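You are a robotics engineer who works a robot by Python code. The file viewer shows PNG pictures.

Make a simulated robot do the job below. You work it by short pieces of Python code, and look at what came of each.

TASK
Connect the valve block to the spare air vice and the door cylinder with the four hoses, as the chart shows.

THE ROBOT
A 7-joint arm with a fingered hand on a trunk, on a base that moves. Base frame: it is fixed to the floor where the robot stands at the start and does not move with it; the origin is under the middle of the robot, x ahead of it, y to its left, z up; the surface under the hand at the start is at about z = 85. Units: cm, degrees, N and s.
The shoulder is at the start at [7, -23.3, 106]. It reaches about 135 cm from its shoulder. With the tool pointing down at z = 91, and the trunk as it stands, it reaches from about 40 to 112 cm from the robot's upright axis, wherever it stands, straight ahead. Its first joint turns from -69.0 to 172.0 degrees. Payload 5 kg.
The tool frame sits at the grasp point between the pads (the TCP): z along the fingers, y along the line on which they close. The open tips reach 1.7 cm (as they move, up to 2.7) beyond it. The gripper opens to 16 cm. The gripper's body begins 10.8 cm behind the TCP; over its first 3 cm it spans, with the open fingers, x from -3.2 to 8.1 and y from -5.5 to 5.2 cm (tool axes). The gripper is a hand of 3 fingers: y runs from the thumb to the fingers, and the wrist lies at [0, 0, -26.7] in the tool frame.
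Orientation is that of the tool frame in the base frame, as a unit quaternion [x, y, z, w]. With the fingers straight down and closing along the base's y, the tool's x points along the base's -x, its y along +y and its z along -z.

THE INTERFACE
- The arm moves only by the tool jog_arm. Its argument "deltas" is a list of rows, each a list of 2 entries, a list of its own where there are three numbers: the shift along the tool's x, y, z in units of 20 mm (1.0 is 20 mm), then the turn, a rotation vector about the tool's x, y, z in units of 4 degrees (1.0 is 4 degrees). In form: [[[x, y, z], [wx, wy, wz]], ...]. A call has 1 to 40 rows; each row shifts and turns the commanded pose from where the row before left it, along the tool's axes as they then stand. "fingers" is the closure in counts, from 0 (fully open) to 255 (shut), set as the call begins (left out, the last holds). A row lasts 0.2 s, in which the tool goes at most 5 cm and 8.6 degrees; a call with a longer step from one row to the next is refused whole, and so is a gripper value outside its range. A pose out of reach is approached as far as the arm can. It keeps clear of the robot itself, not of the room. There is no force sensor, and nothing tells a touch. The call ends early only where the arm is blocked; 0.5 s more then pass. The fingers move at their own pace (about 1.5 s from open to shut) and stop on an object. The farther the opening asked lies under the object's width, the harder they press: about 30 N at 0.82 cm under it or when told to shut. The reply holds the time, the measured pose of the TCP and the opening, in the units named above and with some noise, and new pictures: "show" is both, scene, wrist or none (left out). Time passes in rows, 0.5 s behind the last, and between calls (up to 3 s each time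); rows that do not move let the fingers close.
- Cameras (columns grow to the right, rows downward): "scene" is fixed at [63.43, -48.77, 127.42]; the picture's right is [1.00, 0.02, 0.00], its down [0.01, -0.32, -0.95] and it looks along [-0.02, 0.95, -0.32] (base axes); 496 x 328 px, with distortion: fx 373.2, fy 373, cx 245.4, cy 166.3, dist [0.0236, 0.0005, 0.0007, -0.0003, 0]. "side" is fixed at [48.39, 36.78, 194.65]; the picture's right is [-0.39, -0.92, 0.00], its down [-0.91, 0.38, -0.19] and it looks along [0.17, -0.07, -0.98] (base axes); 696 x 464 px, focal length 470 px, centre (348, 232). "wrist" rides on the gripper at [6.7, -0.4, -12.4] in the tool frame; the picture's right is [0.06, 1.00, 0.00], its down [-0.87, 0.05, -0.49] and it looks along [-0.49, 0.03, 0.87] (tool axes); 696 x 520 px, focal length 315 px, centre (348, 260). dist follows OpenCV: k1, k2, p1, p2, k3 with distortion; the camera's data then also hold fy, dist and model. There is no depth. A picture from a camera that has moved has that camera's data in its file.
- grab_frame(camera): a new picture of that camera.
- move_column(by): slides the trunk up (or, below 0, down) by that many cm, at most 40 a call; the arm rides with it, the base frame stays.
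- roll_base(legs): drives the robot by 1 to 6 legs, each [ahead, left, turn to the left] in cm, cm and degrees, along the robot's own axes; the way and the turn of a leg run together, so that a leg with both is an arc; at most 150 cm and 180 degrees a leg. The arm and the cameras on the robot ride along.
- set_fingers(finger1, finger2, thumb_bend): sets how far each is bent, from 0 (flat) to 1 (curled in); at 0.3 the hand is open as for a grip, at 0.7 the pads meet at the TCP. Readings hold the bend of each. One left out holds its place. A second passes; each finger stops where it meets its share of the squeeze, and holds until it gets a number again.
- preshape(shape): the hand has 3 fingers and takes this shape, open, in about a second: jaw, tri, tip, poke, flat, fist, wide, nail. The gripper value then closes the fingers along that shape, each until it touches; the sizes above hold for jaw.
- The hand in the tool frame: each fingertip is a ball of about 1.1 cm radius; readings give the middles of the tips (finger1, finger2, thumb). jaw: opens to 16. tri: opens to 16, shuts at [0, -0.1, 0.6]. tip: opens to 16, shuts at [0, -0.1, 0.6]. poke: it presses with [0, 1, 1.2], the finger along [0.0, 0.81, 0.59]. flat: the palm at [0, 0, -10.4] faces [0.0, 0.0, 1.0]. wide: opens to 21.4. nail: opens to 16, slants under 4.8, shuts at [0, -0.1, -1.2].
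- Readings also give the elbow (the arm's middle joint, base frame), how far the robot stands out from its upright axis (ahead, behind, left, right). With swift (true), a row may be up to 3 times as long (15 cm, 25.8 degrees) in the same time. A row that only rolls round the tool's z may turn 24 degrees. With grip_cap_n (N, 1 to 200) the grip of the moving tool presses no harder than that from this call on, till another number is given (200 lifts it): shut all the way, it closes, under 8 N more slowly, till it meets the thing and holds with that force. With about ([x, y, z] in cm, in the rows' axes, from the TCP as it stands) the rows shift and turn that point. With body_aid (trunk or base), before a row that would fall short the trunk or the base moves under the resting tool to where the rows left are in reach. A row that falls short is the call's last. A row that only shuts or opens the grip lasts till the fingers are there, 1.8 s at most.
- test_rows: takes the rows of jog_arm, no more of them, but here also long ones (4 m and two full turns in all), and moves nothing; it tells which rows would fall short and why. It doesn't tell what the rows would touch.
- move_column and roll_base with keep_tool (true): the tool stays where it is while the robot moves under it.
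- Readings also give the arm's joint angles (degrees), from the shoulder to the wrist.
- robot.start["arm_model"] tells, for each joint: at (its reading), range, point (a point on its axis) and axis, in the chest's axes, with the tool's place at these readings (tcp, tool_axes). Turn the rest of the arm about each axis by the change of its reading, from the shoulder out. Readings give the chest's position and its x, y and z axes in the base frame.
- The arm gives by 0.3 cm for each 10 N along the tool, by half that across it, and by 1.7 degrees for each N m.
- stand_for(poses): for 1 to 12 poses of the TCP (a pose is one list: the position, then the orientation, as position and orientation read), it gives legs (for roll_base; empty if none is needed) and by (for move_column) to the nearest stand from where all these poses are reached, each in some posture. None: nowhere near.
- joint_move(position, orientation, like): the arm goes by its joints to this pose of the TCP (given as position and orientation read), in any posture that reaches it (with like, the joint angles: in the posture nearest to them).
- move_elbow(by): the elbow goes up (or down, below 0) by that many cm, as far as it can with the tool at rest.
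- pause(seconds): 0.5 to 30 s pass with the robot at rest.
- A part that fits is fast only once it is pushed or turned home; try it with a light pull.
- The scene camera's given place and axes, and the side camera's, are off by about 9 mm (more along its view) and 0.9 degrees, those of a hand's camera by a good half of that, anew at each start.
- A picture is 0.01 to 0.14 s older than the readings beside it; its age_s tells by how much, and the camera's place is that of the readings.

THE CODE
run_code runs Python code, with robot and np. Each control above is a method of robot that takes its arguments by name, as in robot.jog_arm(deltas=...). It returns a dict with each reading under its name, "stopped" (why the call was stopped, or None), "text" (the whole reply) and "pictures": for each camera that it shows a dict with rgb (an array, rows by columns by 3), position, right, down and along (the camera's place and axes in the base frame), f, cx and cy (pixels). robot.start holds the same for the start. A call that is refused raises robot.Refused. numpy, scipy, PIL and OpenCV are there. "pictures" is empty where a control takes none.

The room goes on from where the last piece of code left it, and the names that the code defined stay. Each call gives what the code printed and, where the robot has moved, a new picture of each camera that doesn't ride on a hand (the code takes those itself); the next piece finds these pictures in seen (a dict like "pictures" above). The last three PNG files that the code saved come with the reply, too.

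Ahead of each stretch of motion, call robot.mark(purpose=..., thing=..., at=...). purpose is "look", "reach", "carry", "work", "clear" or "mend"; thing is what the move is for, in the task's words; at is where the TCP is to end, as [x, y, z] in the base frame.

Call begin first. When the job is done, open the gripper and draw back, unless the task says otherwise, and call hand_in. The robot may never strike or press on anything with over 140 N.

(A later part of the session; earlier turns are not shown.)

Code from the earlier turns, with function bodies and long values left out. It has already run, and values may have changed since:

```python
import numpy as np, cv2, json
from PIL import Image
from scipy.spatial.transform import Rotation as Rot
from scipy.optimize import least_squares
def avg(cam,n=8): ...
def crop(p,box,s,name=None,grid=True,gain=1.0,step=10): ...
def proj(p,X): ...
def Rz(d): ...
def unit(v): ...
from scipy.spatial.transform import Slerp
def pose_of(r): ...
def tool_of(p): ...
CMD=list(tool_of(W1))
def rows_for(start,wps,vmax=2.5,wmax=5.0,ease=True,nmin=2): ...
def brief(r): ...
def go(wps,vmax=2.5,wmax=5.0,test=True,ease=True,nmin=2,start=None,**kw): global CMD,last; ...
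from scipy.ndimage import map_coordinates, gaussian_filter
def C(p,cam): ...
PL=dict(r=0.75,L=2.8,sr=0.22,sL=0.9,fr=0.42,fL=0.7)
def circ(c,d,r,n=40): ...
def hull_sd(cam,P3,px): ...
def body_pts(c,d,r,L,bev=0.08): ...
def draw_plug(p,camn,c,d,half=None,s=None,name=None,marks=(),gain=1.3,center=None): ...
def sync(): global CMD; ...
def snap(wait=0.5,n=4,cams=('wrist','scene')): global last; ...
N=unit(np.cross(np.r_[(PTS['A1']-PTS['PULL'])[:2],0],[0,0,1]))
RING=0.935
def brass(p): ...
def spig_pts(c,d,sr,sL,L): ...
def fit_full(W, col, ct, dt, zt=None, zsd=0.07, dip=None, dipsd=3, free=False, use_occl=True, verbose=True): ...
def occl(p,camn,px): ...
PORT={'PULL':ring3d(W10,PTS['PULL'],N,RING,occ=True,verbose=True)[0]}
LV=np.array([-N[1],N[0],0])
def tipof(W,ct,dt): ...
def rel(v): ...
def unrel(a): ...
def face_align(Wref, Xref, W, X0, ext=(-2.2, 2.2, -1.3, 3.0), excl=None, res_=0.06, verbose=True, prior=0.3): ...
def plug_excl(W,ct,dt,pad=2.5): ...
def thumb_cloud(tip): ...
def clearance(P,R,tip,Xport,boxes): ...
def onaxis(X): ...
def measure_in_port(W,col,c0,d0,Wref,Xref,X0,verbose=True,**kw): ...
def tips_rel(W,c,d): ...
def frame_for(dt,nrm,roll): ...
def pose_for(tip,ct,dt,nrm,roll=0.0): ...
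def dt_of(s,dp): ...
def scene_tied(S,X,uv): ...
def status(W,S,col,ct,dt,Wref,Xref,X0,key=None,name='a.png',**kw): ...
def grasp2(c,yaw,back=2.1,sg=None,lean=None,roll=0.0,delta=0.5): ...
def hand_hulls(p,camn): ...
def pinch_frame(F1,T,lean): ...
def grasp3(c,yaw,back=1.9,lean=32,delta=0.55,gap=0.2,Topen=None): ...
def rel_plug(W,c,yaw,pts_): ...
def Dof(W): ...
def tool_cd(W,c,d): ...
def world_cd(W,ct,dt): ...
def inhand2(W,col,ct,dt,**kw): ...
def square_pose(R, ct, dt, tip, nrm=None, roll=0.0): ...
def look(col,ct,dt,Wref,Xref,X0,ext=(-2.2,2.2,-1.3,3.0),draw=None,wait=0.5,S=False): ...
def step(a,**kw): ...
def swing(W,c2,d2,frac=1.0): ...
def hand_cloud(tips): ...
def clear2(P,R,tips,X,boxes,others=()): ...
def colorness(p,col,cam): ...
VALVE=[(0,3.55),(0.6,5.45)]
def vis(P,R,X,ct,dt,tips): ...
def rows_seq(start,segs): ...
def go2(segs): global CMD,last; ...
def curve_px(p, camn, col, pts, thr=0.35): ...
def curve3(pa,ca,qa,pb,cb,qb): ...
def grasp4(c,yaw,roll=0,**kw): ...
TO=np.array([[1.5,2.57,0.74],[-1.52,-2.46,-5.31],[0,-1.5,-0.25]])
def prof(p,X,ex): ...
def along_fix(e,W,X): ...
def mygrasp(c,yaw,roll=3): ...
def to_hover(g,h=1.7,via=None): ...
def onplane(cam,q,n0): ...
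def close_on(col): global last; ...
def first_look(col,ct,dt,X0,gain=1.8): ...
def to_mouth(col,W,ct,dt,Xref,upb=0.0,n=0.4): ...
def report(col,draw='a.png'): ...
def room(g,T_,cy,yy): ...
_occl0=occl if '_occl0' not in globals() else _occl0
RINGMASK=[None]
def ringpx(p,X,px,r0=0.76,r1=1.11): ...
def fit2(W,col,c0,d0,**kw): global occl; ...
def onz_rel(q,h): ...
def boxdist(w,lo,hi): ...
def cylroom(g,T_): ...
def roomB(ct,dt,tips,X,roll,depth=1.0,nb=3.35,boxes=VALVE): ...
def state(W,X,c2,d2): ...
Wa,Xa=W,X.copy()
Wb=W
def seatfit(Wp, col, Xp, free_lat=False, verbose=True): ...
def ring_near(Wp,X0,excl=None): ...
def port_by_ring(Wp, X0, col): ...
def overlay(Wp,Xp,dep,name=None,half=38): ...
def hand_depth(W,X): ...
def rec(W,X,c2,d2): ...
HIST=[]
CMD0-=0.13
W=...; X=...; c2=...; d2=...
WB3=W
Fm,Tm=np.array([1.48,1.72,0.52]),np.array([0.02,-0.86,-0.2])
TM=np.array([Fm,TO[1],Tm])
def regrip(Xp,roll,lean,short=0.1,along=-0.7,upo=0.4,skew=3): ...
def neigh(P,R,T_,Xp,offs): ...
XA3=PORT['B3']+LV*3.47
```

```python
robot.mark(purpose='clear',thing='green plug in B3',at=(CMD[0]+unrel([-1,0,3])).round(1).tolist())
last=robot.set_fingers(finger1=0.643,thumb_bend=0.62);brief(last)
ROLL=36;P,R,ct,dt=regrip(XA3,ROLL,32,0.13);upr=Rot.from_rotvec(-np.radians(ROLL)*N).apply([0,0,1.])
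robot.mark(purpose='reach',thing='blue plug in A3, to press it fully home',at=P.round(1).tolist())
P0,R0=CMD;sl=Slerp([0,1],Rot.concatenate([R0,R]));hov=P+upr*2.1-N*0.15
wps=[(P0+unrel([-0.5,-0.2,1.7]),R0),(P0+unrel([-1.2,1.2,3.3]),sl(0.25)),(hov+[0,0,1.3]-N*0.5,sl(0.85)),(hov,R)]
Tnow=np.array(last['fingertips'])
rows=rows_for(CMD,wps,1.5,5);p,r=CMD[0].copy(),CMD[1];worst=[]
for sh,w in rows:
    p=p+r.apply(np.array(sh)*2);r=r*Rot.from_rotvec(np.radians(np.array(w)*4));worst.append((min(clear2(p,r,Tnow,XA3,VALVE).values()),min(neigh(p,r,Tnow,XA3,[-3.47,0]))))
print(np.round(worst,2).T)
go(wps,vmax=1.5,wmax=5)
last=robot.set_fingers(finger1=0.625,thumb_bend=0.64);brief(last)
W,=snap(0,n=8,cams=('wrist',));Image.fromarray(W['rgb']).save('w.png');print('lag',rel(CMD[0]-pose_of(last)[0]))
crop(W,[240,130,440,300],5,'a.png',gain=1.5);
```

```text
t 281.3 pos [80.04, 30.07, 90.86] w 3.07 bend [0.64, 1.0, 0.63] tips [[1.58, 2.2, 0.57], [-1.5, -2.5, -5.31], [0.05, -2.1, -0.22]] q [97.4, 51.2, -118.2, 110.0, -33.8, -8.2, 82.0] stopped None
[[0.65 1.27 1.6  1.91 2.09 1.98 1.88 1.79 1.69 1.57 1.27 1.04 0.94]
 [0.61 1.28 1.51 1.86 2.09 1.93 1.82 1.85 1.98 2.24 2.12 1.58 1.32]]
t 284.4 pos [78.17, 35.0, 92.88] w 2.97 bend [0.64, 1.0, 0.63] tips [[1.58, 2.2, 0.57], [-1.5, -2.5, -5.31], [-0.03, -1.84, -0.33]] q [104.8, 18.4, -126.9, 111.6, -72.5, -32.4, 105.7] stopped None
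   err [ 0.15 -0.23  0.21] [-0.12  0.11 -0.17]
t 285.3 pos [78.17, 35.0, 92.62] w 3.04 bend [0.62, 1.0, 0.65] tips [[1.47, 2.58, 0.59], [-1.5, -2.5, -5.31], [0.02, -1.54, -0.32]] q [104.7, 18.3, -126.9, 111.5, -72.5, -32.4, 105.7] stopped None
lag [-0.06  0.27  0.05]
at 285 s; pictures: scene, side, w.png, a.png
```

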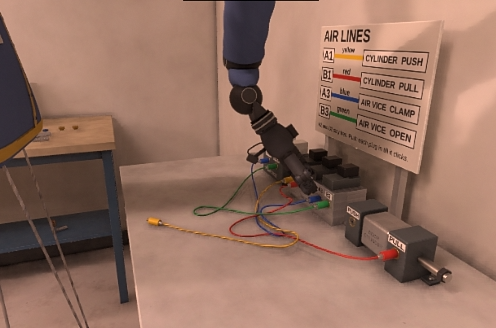

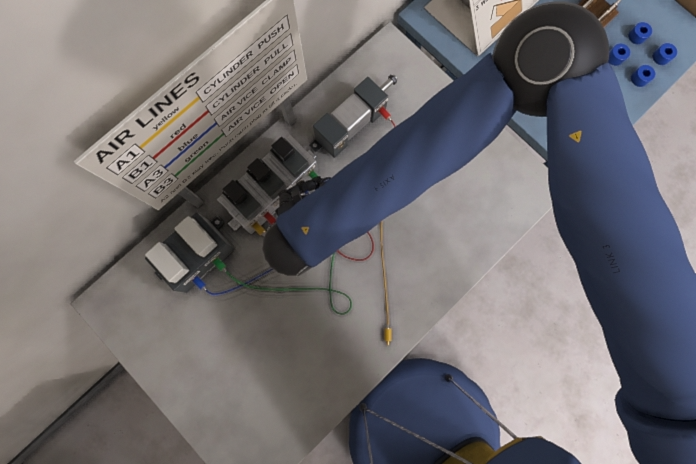

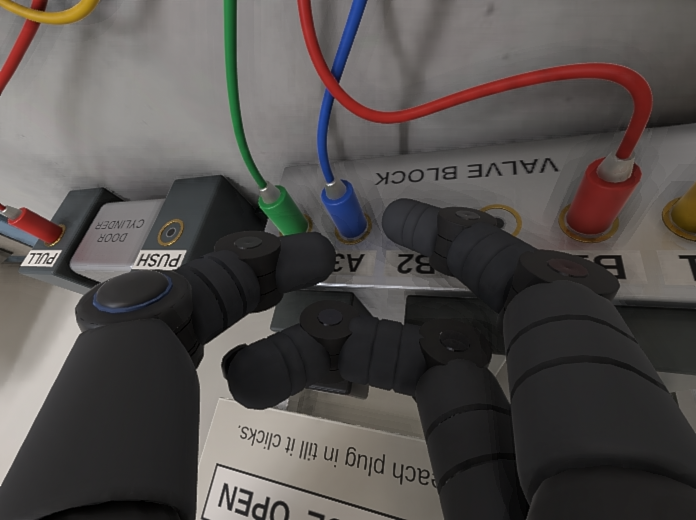

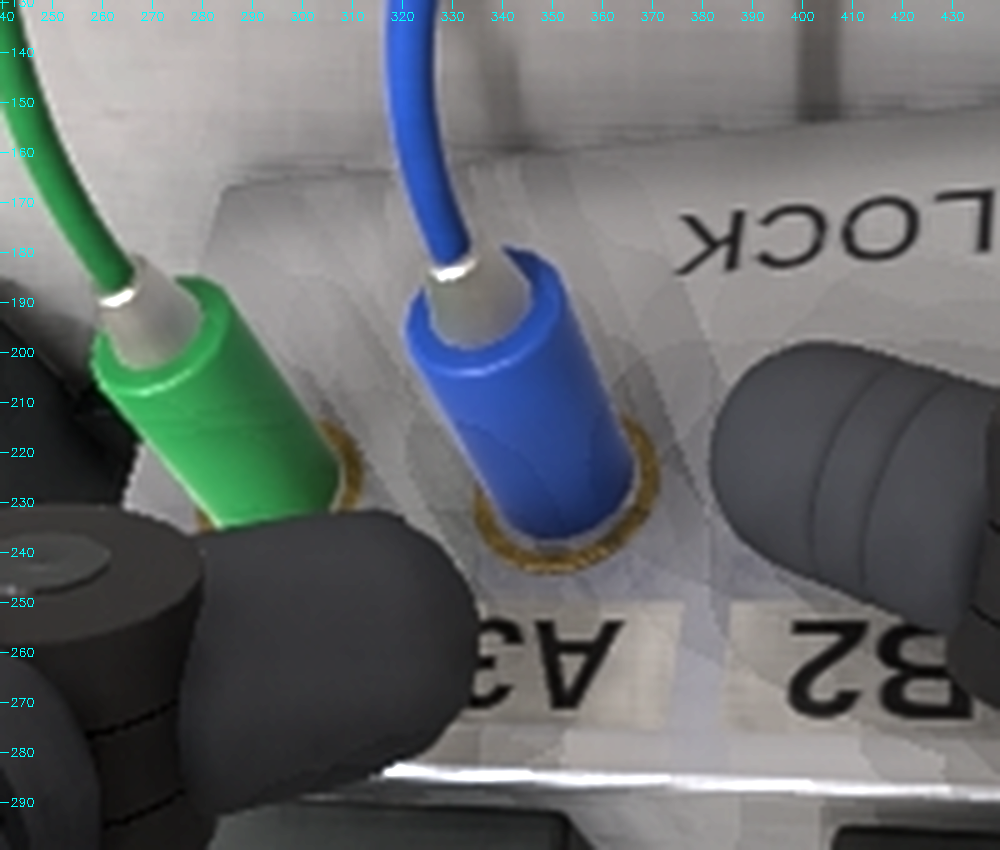

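```python
def body_excl(Wp,Xp,pad=2.0,dep=0.0):
    cam=C(Wp,'wrist');B=body_pts(Xp+N*(dep-1.43),N,0.765,2.86)
    return lambda px:hull_sd(cam,B,px)<pad
def ring_behind(Wp,X0,verbose=True):
    # ring round a seated plug: fit its middle line where the plug leaves it free
    cam=C(Wp,'wrist');im=Wp['rgb'].astype(float);cm=np.minimum(im[...,1]-im[...,2],im[...,0]-im[...,2]);X=X0.copy();rr=RING
    for it in range(5):
        P=[];s=np.linspace(rr-0.16,rr+0.24,41);ex=body_excl(Wp,X,0.8)
        if it==0: s=np.linspace(0.7,1.4,61)
        for t in np.linspace(0,2*np.pi,120,endpoint=False):
            dd=np.cos(t)*LV+np.sin(t)*np.array([0,0,1.]);q=proj(cam,X+np.outer(s,dd))
            if q.min()<1 or q[:,0].max()>694 or ex(q[8::8]).any() or _occl0(Wp,'wrist',q[::8]).any(): continue
            v=map_coordinates(cm,[q[:,1],q[:,0]],order=1);b=v[-3:].mean();h=v.max()-b;v=np.clip(v-b-0.5*h,0,None)
            if h>10: P.append((v@s/v.sum())*np.array([np.cos(t),np.sin(t)]))
        P=np.array(P)
        sol=least_squares(lambda x:np.r_[(np.linalg.norm(P-x[:2],axis=1)-x[2])/0.02,(x[2]-RING)/0.01],[0,0,rr],loss='cauchy');x=sol.x;X=X+x[0]*LV+[0,0,x[1]];rr=x[2]
    Xs=cam['position']+(X-cam['position'])*RING/rr
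    if verbose: print('  ring r %.3f n %d mad %.3f'%(rr,len(P),0.02*np.median(np.abs(sol.fun))),'X',Xs)
    return Xs
def seat_state(Wp,col,Xp):
    RINGMASK[0]=Xp
    c,d=fit2(Wp,col,Xp-N*1.43,N,extra=lambda c,d:[((c+d*1.8-Xp)@LV)/0.02,(c+d*1.8-Xp)[2]/0.02],verbose=False);RINGMASK[0]=None
    e=along_fix(rel(Xp-(c+d*(1.43+PL['sL']))),Wp,Xp)
    print('  ',col,'depth %.3f'%((c+d*1.43-Xp)@N+PL['sL']),'on axis',e,'yaw %.1f pitch %.1f'%(np.degrees(np.arctan2(d@LV,d@N)),np.degrees(np.arcsin(d[2]))))
    return c,d
sync()
Xs=ring_behind(W,XA3);print(rel(Xs-XA3))
cW,dW=seat_state(W,'b',Xs)
X1=ring_behind(W,Xs+LV*10.41);print(rel(X1-Xs));seat_state(W,'r',X1)
seat_state(W,'g',Xs-LV*3.47)
draw_plug(W,'wrist',cW,dW,marks=[circ(Xs,N,RING)],half=45,name='a.png',gain=1.5)
crop(W,[545,140,660,255],7,'b.png',gain=1.7);crop(W,[0,190,80,270],10,'c.png',gain=1.7)
W['excl']=body_excl(W,Xs,5)
```

```text
ring r 0.941 n 70 mad 0.003 X [80.08 35.11 89.98]
[-0.08  0.12 -0.03]
   b depth 0.757 on axis [-0.83  0.04  0.  ] yaw -1.8 pitch 2.2
  ring r 0.933 n 72 mad 0.004 X [76.44 44.82 89.94]
[ 0.02 10.37 -0.04]
   r depth 0.711 on axis [-0.9  -0.01  0.  ] yaw 0.4 pitch 2.5
   g depth 0.800 on axis [-0.93  0.11  0.  ] yaw -1.9 pitch 2.9
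at 285 s; pictures: a.png, b.png, c.png
```

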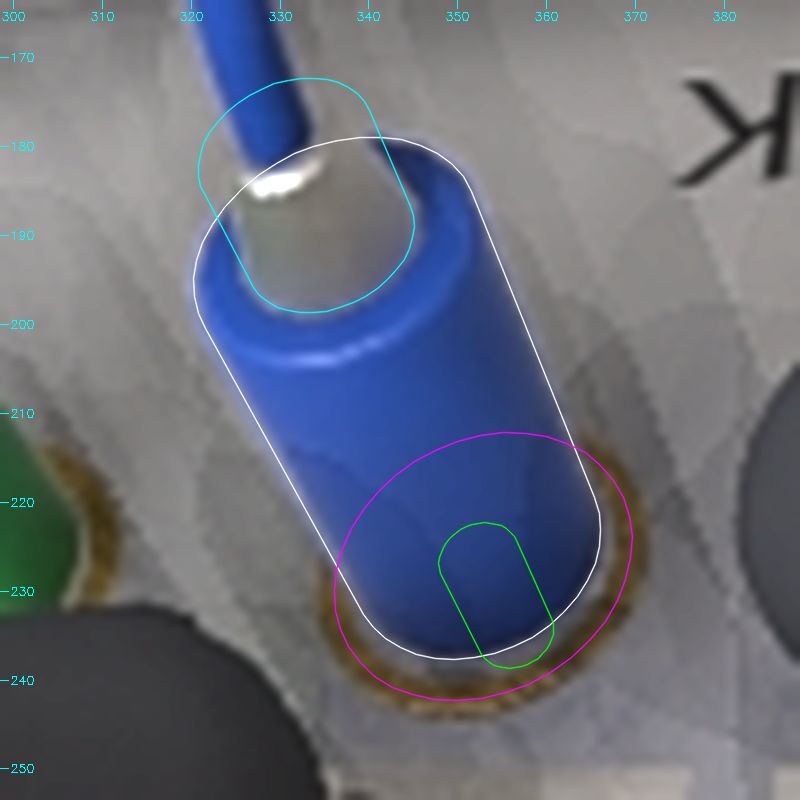

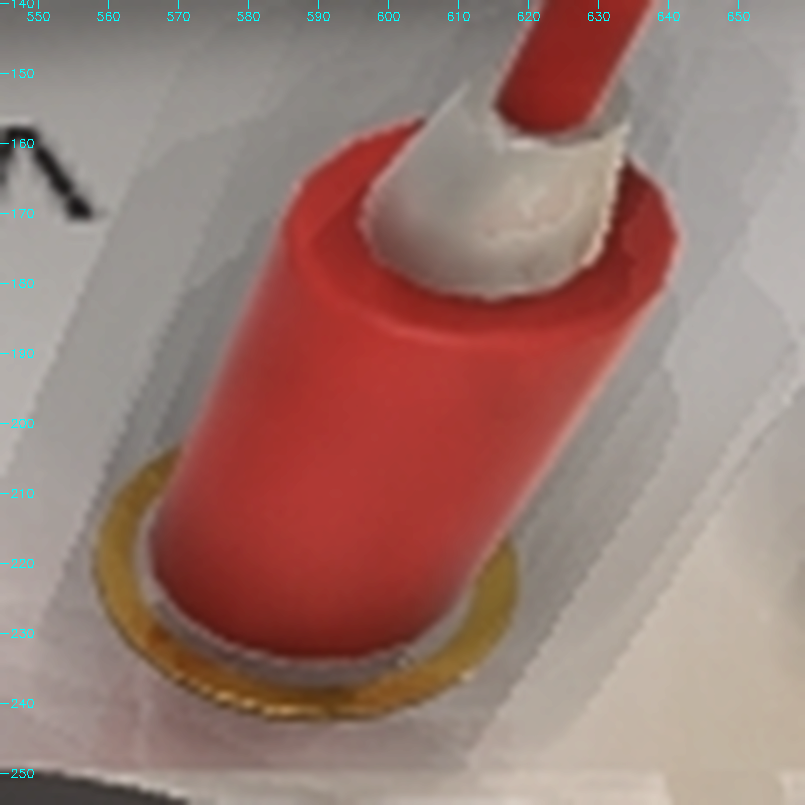

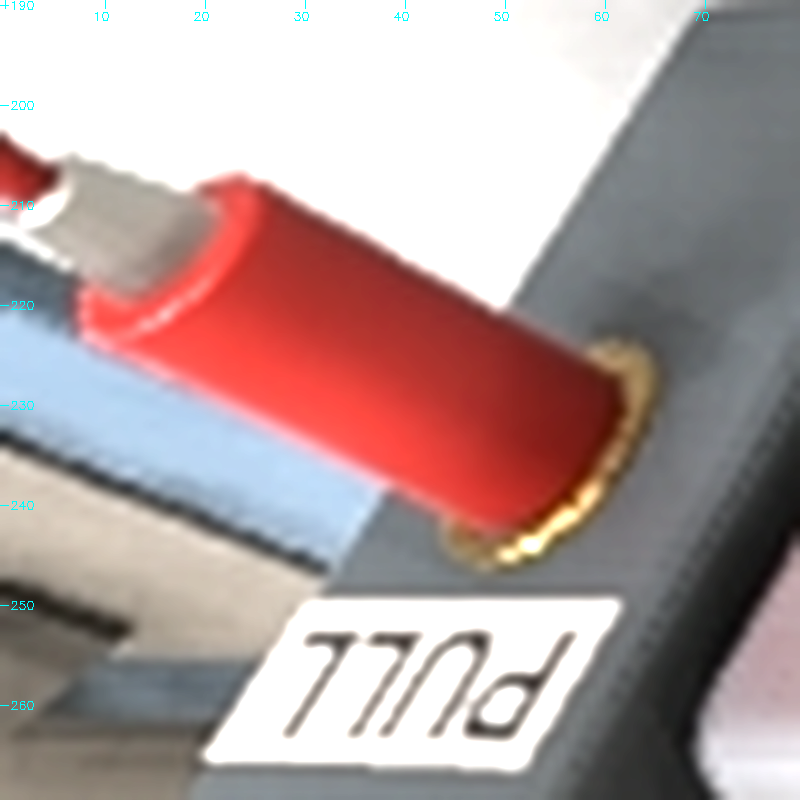

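```python
Wref,Xref=W,Xs.copy();X=Xs.copy()
P,R,ct,dt=regrip(Xs+unrel([0,0.04,-0.05]),ROLL,32,0.15)
lr=Rot.from_rotvec(-np.radians(ROLL)*N).apply(LV);P=P-lr*0.05
print(rel(P-CMD[0]),neigh(P,R,W['tips'],Xs,[-3.47,0]))
go([(P,R)],vmax=0.7)
W,=snap(0.5,cams=('wrist',))
EXT=(-1.6,2.4,-2.0,2.6)
X=face_align(Wref,Xref,W,X,ext=EXT,excl=body_excl(W,X,5));Xr=ring_behind(W,X)
cW,dW=seat_state(W,'b',X);c2,d2=tool_cd(W,cW,dW);print('in tool',c2,d2,'planned',ct,dt);brief(last)
draw_plug(W,'wrist',cW,dW,marks=[circ(X,N,RING)],half=70,name='a.png',gain=1.5);
```

```text
[-0.01 -0.85 -1.7 ] [0.38, 0.21]
t 286.8 pos [78.39, 34.44, 91.0] w 3.04 bend [0.62, 1.0, 0.65] tips [[1.47, 2.58, 0.59], [-1.5, -2.5, -5.31], [0.02, -1.54, -0.32]] q [103.3, 19.2, -127.5, 111.2, -71.1, -34.5, 104.6] stopped None
   err [-0.07  0.23  0.08] [ 0.39 -0.09  0.14]
  face X [79.98 35.27 90.1 ] n 1597 corr 0.90
  ring r 0.931 n 69 mad 0.003 X [80.05 35.28 90.09]
   b depth 0.900 on axis [-0.96  0.07  0.  ] yaw -1.4 pitch 3.6
in tool [0.33 0.48 0.93] [-0.81  0.32  0.49] planned [0.35 0.5  0.86] [-0.77  0.35  0.53]
t 287.3 pos [78.38, 34.44, 90.98] w 3.04 bend [0.62, 1.0, 0.65] tips [[1.47, 2.58, 0.59], [-1.5, -2.5, -5.31], [0.02, -1.54, -0.32]] q [103.3, 19.2, -127.5, 111.2, -71.1, -34.5, 104.5] stopped None
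at 287 s; pictures: scene, side, a.png
```

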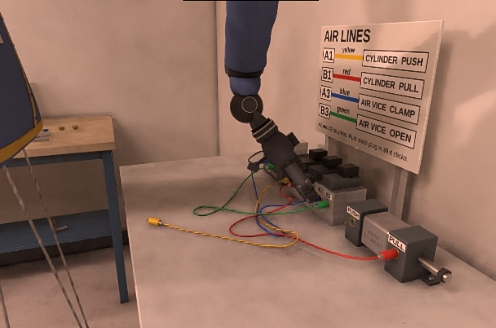

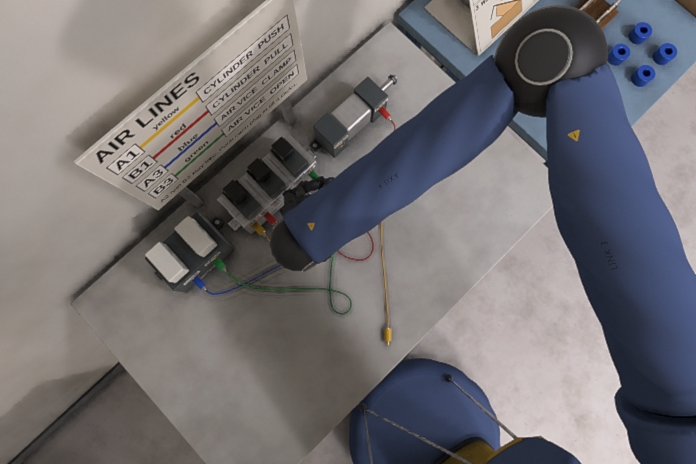

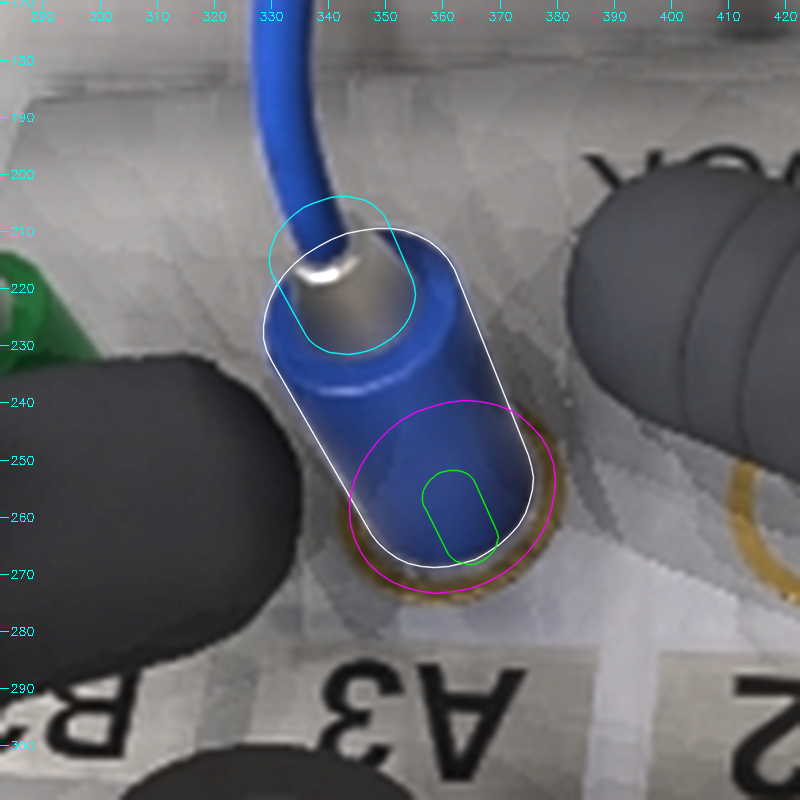

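```python
robot.mark(purpose='work',thing='press blue plug fully home in A3',at=(CMD[0]+N*0.3).round(1).tolist())
last=robot.set_fingers(finger1=0.75,thumb_bend=0.71);brief(last)
def seat_look(col,name):
    global X
    W,=snap(0.5,n=6,cams=('wrist',))
    X=face_align(Wref,Xref,W,X,ext=EXT,excl=body_excl(W,X,5),verbose=False)
    try: Xr=ring_behind(W,X,verbose=False)
    except Exception: Xr=X
    RINGMASK[0]=Xr;c,d=fit2(W,col,*world_cd(W,c2,d2),verbose=False);RINGMASK[0]=None
    cam=C(W,'wrist');t=c+d*(1.43+PL['sL']);r=unit(t-cam['position'])
    k=-np.r_[(t-Xr)@LV,(t-Xr)[2]]@np.r_[r@LV,r[2]]/((r@LV)**2+r[2]**2);e=rel(t+k*r-Xr)
    P,R=tool_of(W);cc,dd=tool_cd(W,c,d)
    print('  depth %.3f'%e[0],e[1:],'yaw %.1f pitch %.1f'%(np.degrees(np.arctan2(d@LV,d@N)),np.degrees(np.arcsin(d[2]))),'in tool',cc,'D %.2f'%Dof(W),'hand',rel(P-X),'lag',rel(CMD[0]-pose_of(last)[0]))
    draw_plug(W,'wrist',c,d,marks=[circ(Xr,N,RING)],half=45,name=name,gain=1.8)
    return W,e[0]
_snap=snap
W,=snap(0,n=6,cams=('wrist',));X=face_align(Wref,Xref,W,X,ext=EXT,excl=body_excl(W,X,5),verbose=False);print('hand',rel(tool_of(W)[0]-X))
q=proj(C(W,'wrist'),X-N*1.43);crop(W,[q[0]-45,q[1]-45,q[0]+45,q[1]+45],8,'b.png',gain=1.8)
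step([0.8,0,0],vmax=0.2)
W,dep=seat_look('b','a.png');crop(W,[q[0]-45,q[1]-45,q[0]+45,q[1]+45],8,'c.png',gain=1.8);
```

```text
t 288.4 pos [78.25, 34.18, 91.05] w 1.57 bend [0.65, 1.0, 0.73] tips [[1.56, 2.09, 0.54], [-1.5, -2.5, -5.31], [0.0, -0.49, -0.16]] q [103.4, 19.2, -127.6, 111.2, -71.4, -34.3, 104.8] stopped None
hand [-1.69 -0.53  0.87]
t 289.8 pos [78.49, 34.38, 91.09] w 1.52 bend [0.66, 1.0, 0.74] tips [[1.55, 2.0, 0.51], [-1.49, -2.52, -5.22], [0.03, -0.53, 0.07]] q [103.3, 19.2, -127.3, 110.5, -71.1, -33.6, 103.5] stopped None
   err [-0.72 -0.11  0.17] [-0.23  0.49  0.13]
  depth 0.835 [-0.09  0.06] yaw -5.1 pitch 4.8 in tool [0.51 0.74 0.92] D 2.98 hand [-1.57 -0.44  0.94] lag [ 0.69 -0.15 -0.16]
at 290 s; pictures: scene, side, b.png, a.png, c.png
```

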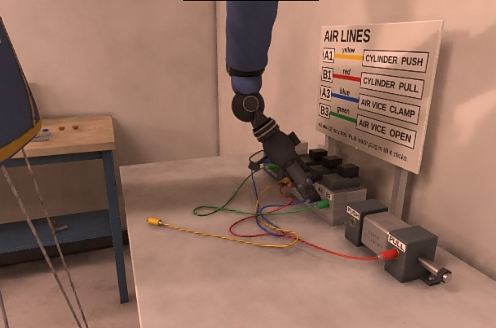

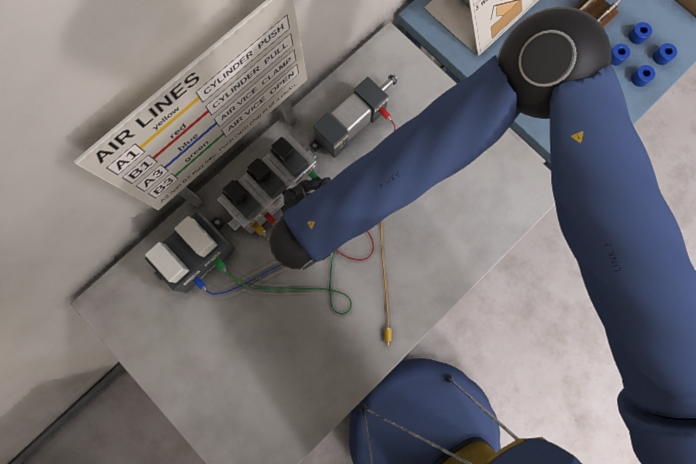

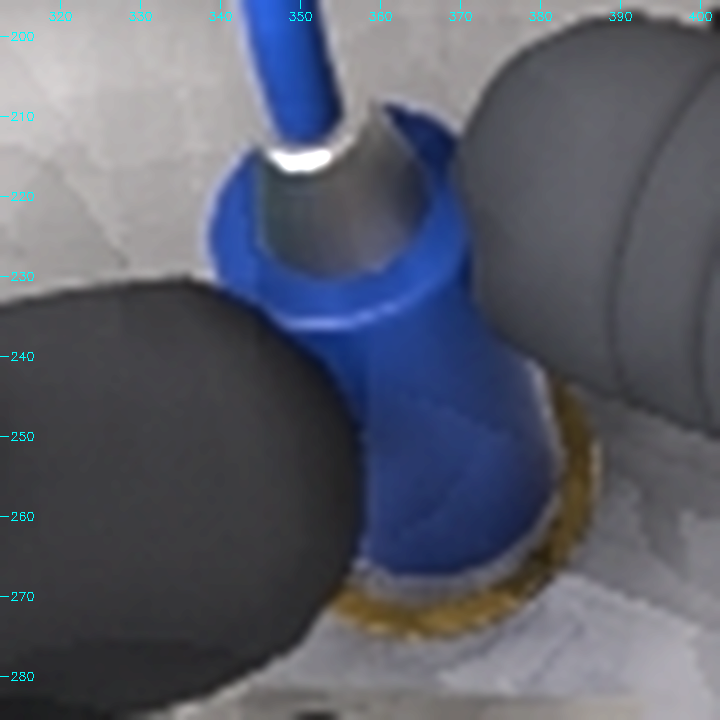

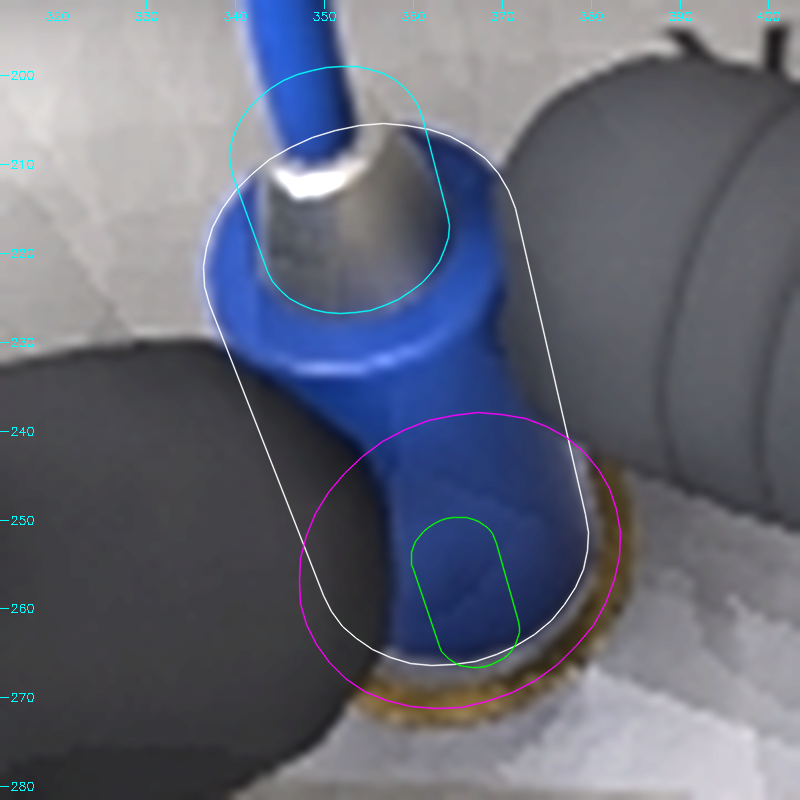

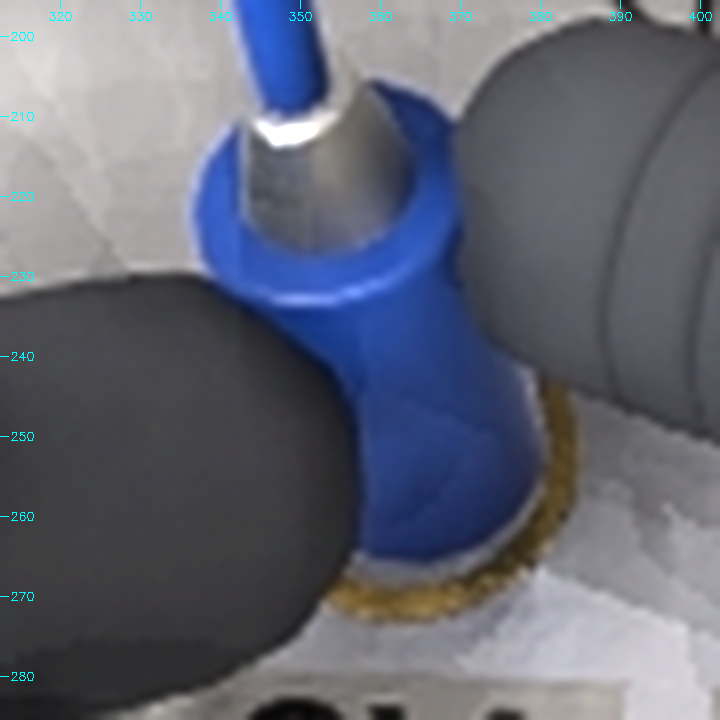

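```python
step([-0.45,-0.36,0.32],vmax=0.25)
W,dep=seat_look('b','a.png')
```

```text
t 291.3 pos [78.47, 34.14, 91.21] w 1.52 bend [0.65, 1.0, 0.75] tips [[1.46, 2.14, 0.53], [-1.49, -2.52, -5.22], [0.03, -0.53, 0.07]] q [103.7, 19.5, -127.8, 111.1, -70.5, -33.8, 103.6] stopped None
   err [-0.44  0.15 -0.03] [0.06 0.26 0.37]
  depth 0.923 [ 0.04 -0.03] yaw 4.9 pitch -1.0 in tool [0.55 0.27 0.97] D 3.09 hand [-1.43 -0.26  1.11] lag [-0.01 -0.43  0.05]
at 292 s; pictures: scene, side, a.png
```

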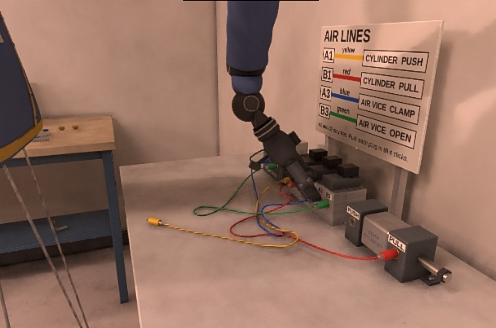

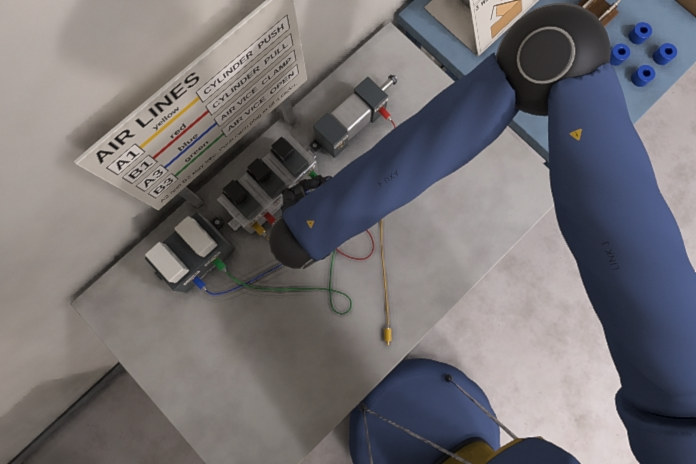

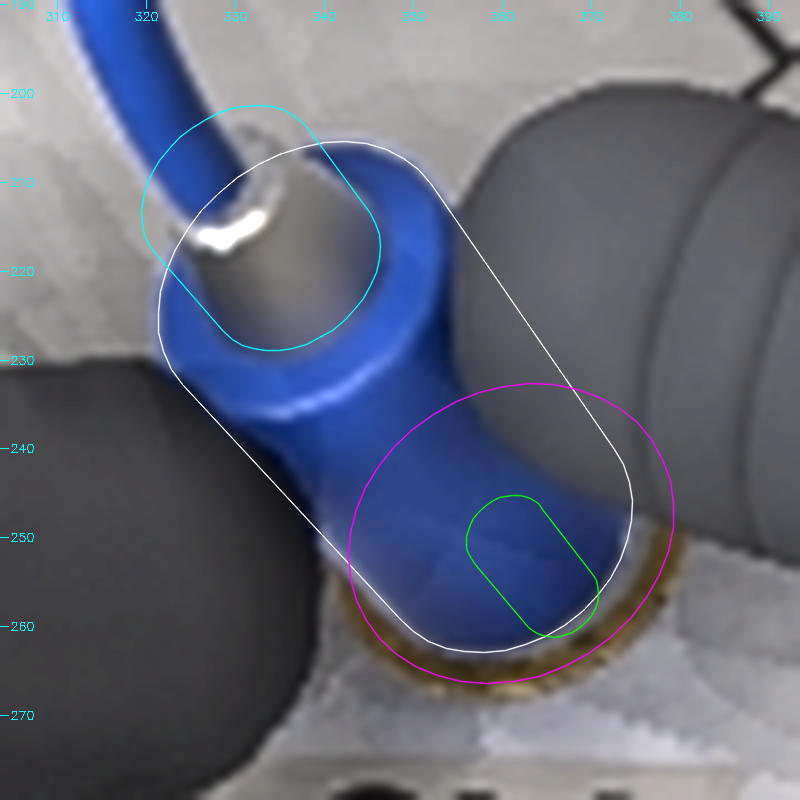

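```python
brief(last)
W,=snap(0,n=8,cams=('wrist',));Image.fromarray(W['rgb']).save('w.png')
S=avg('scene',12);crop(S,[290,175,345,225],15,'s.png',gain=1.6)
q=proj(C(W,'wrist'),X-N*1.43);crop(W,[q[0]-45,q[1]-45,q[0]+45,q[1]+45],8,'c.png',gain=1.8);
```

```text
t 291.8 pos [78.77, 34.4, 91.19] w 1.6 bend [0.69, 1.0, 0.67] tips [[1.48, 1.39, 0.33], [-1.47, -2.55, -5.24], [-0.07, -1.23, -0.18]] q [103.7, 19.5, -127.8, 111.1, -70.3, -34.1, 103.7] stopped None
at 292 s; pictures: w.png, s.png, c.png
```

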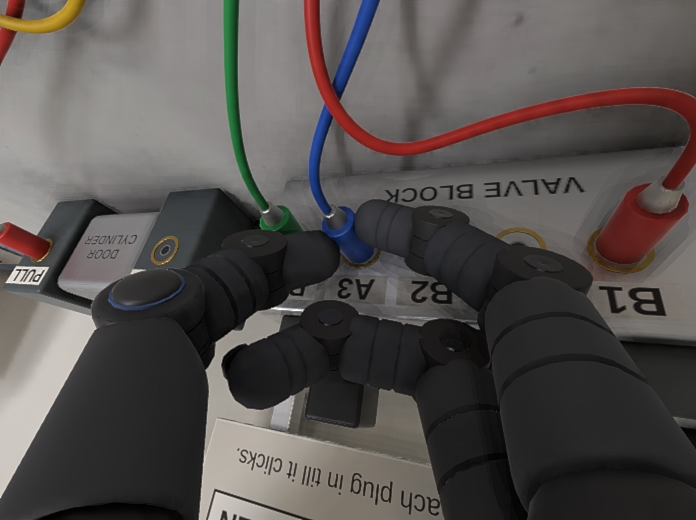

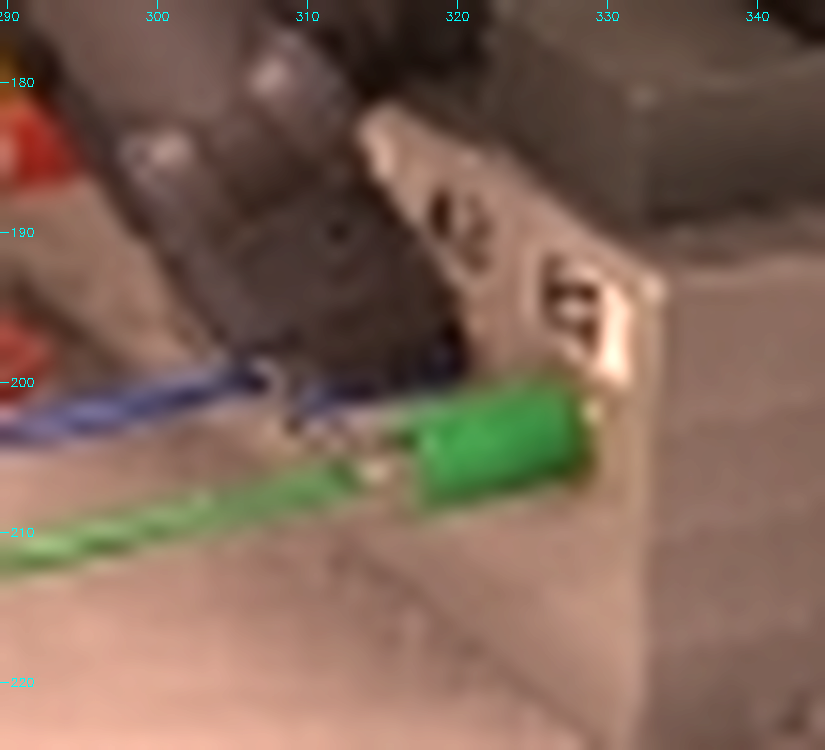

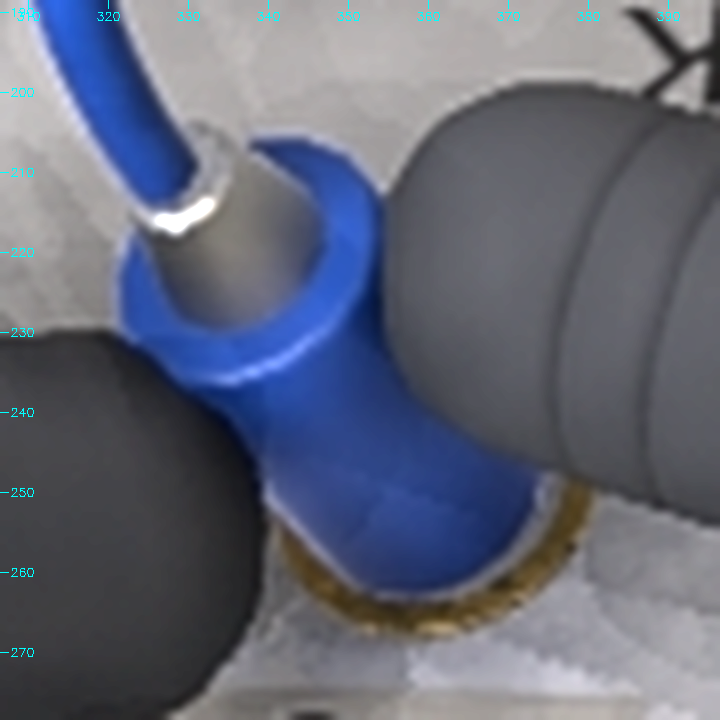

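```python
c2,d2=np.array([0.55,0.27,0.97]),tool_of(W)[1].inv().apply(N)
go([(CMD[0]+unrel([0.05,0.36,-0.17]),CMD[1]),(CMD[0]+unrel([0.3,0.36,-0.17]),CMD[1])],vmax=0.2,ease=False)
W,dep=seat_look('b','a.png');brief(last)
```

```text
t 292.9 pos [78.67, 34.34, 91.15] w 1.44 bend [0.66, 1.0, 0.73] tips [[1.51, 1.88, 0.52], [-1.52, -2.5, -5.19], [-0.03, -0.66, -0.03]] q [103.5, 19.0, -127.7, 110.6, -70.9, -33.6, 103.9] stopped None
   err [-0.4  -0.1   0.08] [-0.08  0.24  0.08]
  depth 0.920 [-0.05  0.03] yaw -1.4 pitch 3.6 in tool [0.57 0.69 0.99] D 3.02 hand [-1.68 -0.42  1.12] lag [ 0.39 -0.06 -0.07]
t 293.4 pos [78.68, 34.35, 91.14] w 1.44 bend [0.66, 1.0, 0.73] tips [[1.51, 1.88, 0.52], [-1.52, -2.5, -5.19], [-0.03, -0.66, -0.03]] q [103.5, 19.0, -127.7, 110.5, -70.9, -33.5, 103.8] stopped None
at 293 s; pictures: scene, side, a.png
```

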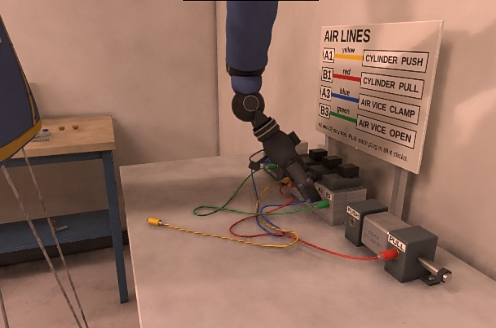

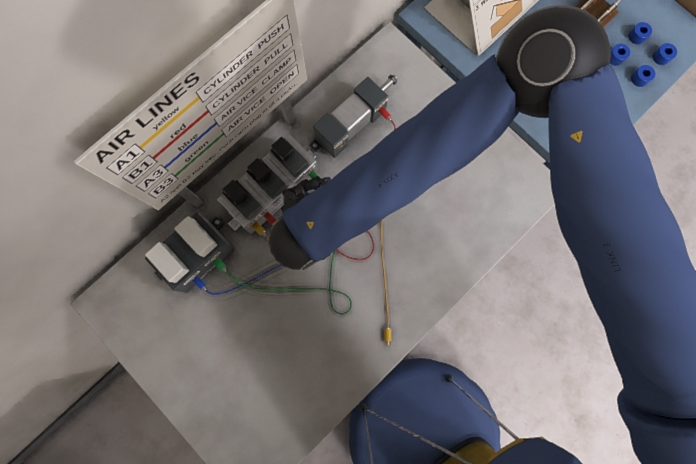

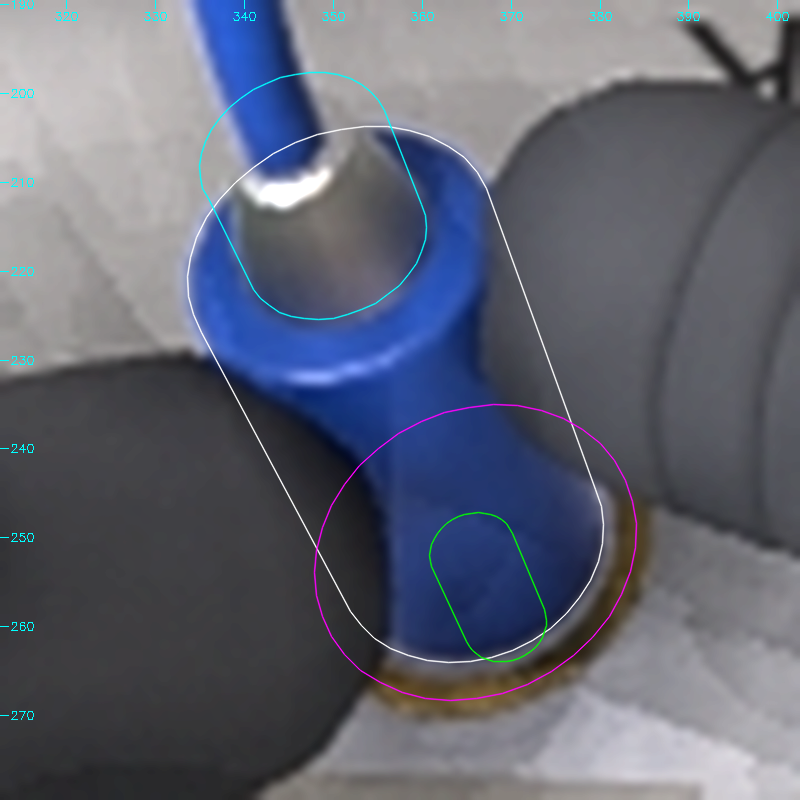

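```python
c2,d2=np.array([0.57,0.69,0.99]),tool_of(W)[1].inv().apply(N)
go([(CMD[0]+unrel([0.08,-0.06,0.13]),CMD[1]),(CMD[0]+unrel([0.33,-0.06,0.13]),CMD[1])],vmax=0.15,ease=False)
W,dep=seat_look('b','a.png');brief(last)
q=proj(C(W,'wrist'),X-N*1.43);crop(W,[q[0]-45,q[1]-45,q[0]+45,q[1]+45],8,'c.png',gain=1.8);
```

```text
t 294.2 pos [78.73, 34.42, 91.33] w 1.4 bend [0.67, 1.0, 0.73] tips [[1.49, 1.93, 0.39], [-1.52, -2.5, -5.19], [-0.03, -0.66, -0.03]] q [103.5, 19.2, -127.6, 110.3, -70.7, -33.2, 103.3] stopped None
   err [-0.67 -0.08  0.13] [-0.19  0.49  0.02]
  depth 0.888 [-0.02  0.01] yaw -1.0 pitch 0.4 in tool [0.67 0.66 0.97] D 3.03 hand [-1.55 -0.44  1.24] lag [ 0.65 -0.17 -0.13]
t 294.7 pos [78.73, 34.42, 91.33] w 1.4 bend [0.67, 1.0, 0.73] tips [[1.49, 1.93, 0.39], [-1.52, -2.5, -5.19], [-0.03, -0.66, -0.03]] q [103.5, 19.2, -127.5, 110.3, -70.7, -33.2, 103.1] stopped None
at 295 s; pictures: scene, side, a.png, c.png
```

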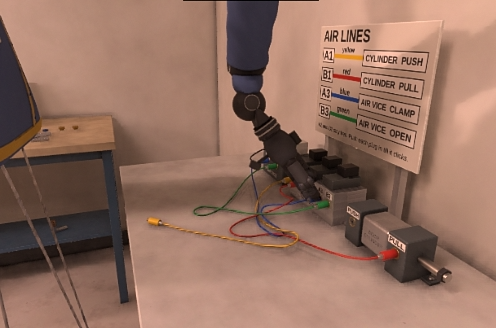

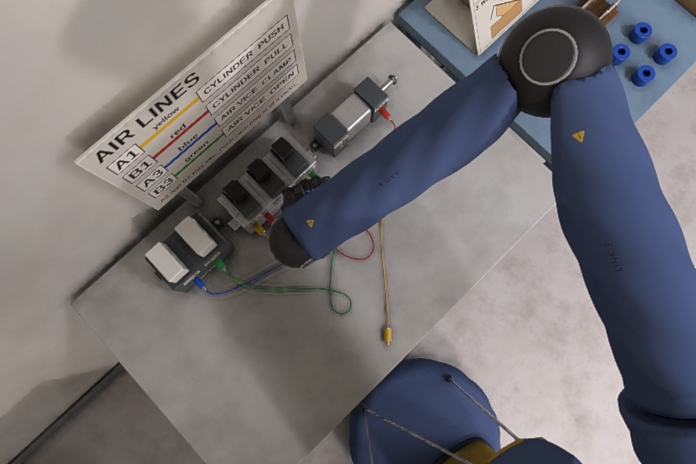

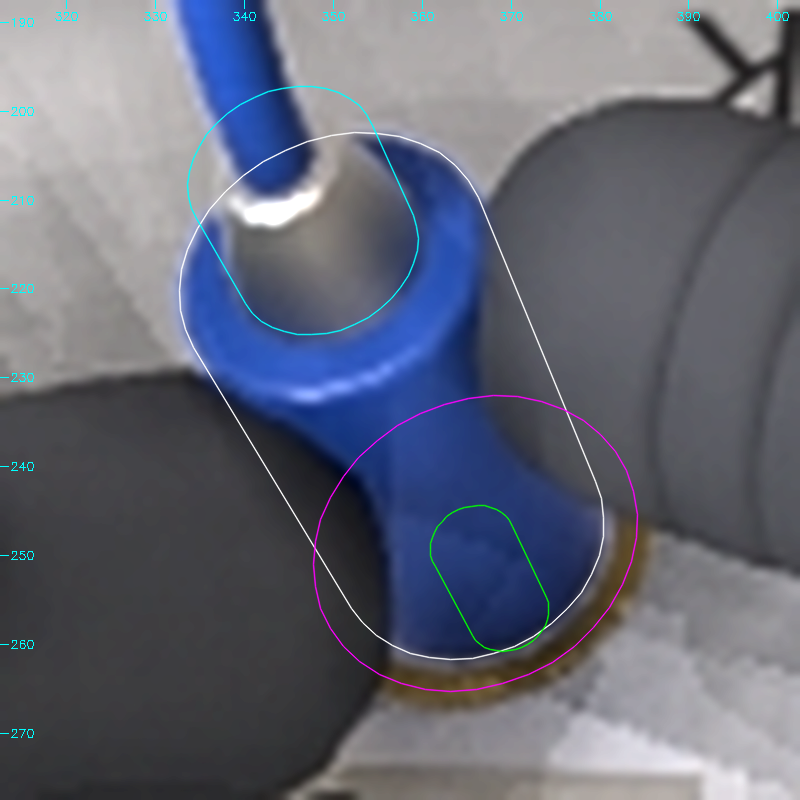

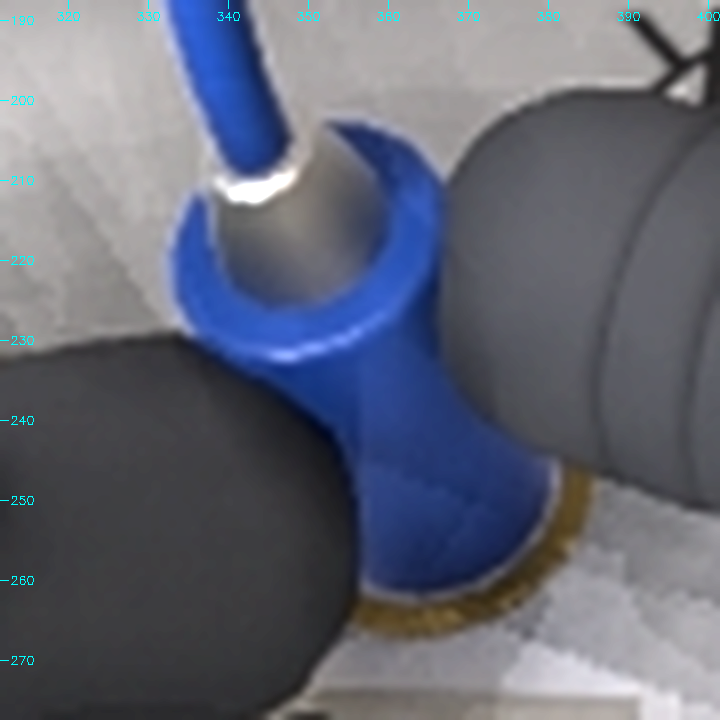

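```python
def depth_of(W,col,Xg,c0,d0):
    Xr=ring_behind(W,Xg,verbose=False)
    RINGMASK[0]=Xr;c,d=fit2(W,col,c0,d0,verbose=False);RINGMASK[0]=None
    cam=C(W,'wrist');t=c+d*1.43;r=unit(t-cam['position'])
    k=-np.r_[(t-Xr)@LV,(t-Xr)[2]]@np.r_[r@LV,r[2]]/((r@LV)**2+r[2]**2);e=rel(t+k*r-Xr)
    return 'front %.3f'%e[0],e[1:].round(2).tolist(),'yaw %.1f pitch %.1f'%(np.degrees(np.arctan2(d@LV,d@N)),np.degrees(np.arcsin(d[2])))
print('B3 at stop',depth_of(WB3,'g',PORT['B3'],PORT['B3']-N*1.35,N),depth_of(Wb,'g',Xa,Xa-N*1.35,N))
print('A3 before',depth_of(Wref,'b',Xref,Xref-N*1.45,N),'now',depth_of(W,'b',X,X-N*1.4,N))
print('B1',depth_of(Wref,'r',X1,X1-N*1.45,N))
robot.mark(purpose='work',thing='light pull on blue plug in A3',at=(CMD[0]-N*0.8).round(1).tolist())
step([-0.8,0.03,0],vmax=0.4)
W,dep=seat_look('b','a.png');print(depth_of(W,'b',X,X-N*1.4,N))
```

```text
B3 at stop ('front 0.041', [-0.03, -0.01], 'yaw 0.2 pitch 2.7') ('front 0.074', [-0.01, -0.0], 'yaw 0.1 pitch 0.3')
A3 before ('front -0.057', [0.01, -0.0], 'yaw -1.9 pitch 2.2') now ('front 0.034', [-0.01, 0.01], 'yaw -1.0 pitch 0.4')
B1 ('front 0.002', [-0.01, -0.01], 'yaw 0.4 pitch 2.6')
t 295.8 pos [78.58, 34.57, 91.32] w 1.45 bend [0.69, 1.0, 0.69] tips [[1.52, 1.39, 0.4], [-1.52, -2.51, -5.28], [-0.06, -1.06, -0.03]] q [103.5, 19.3, -127.5, 111.0, -70.8, -34.3, 104.1] stopped None
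   err [-0.06  0.33  0.12] [ 0.36 -0.08  0.24]
  depth 0.933 [-0.  0.] yaw 1.8 pitch 0.7 in tool [0.57 0.37 1.08] D 2.96 hand [-1.38 -0.27  1.13] lag [-0.03 -0.19 -0.04]
('front 0.047', [-0.01, 0.01], 'yaw 1.8 pitch 0.7')
at 296 s; pictures: scene, side, a.png
```

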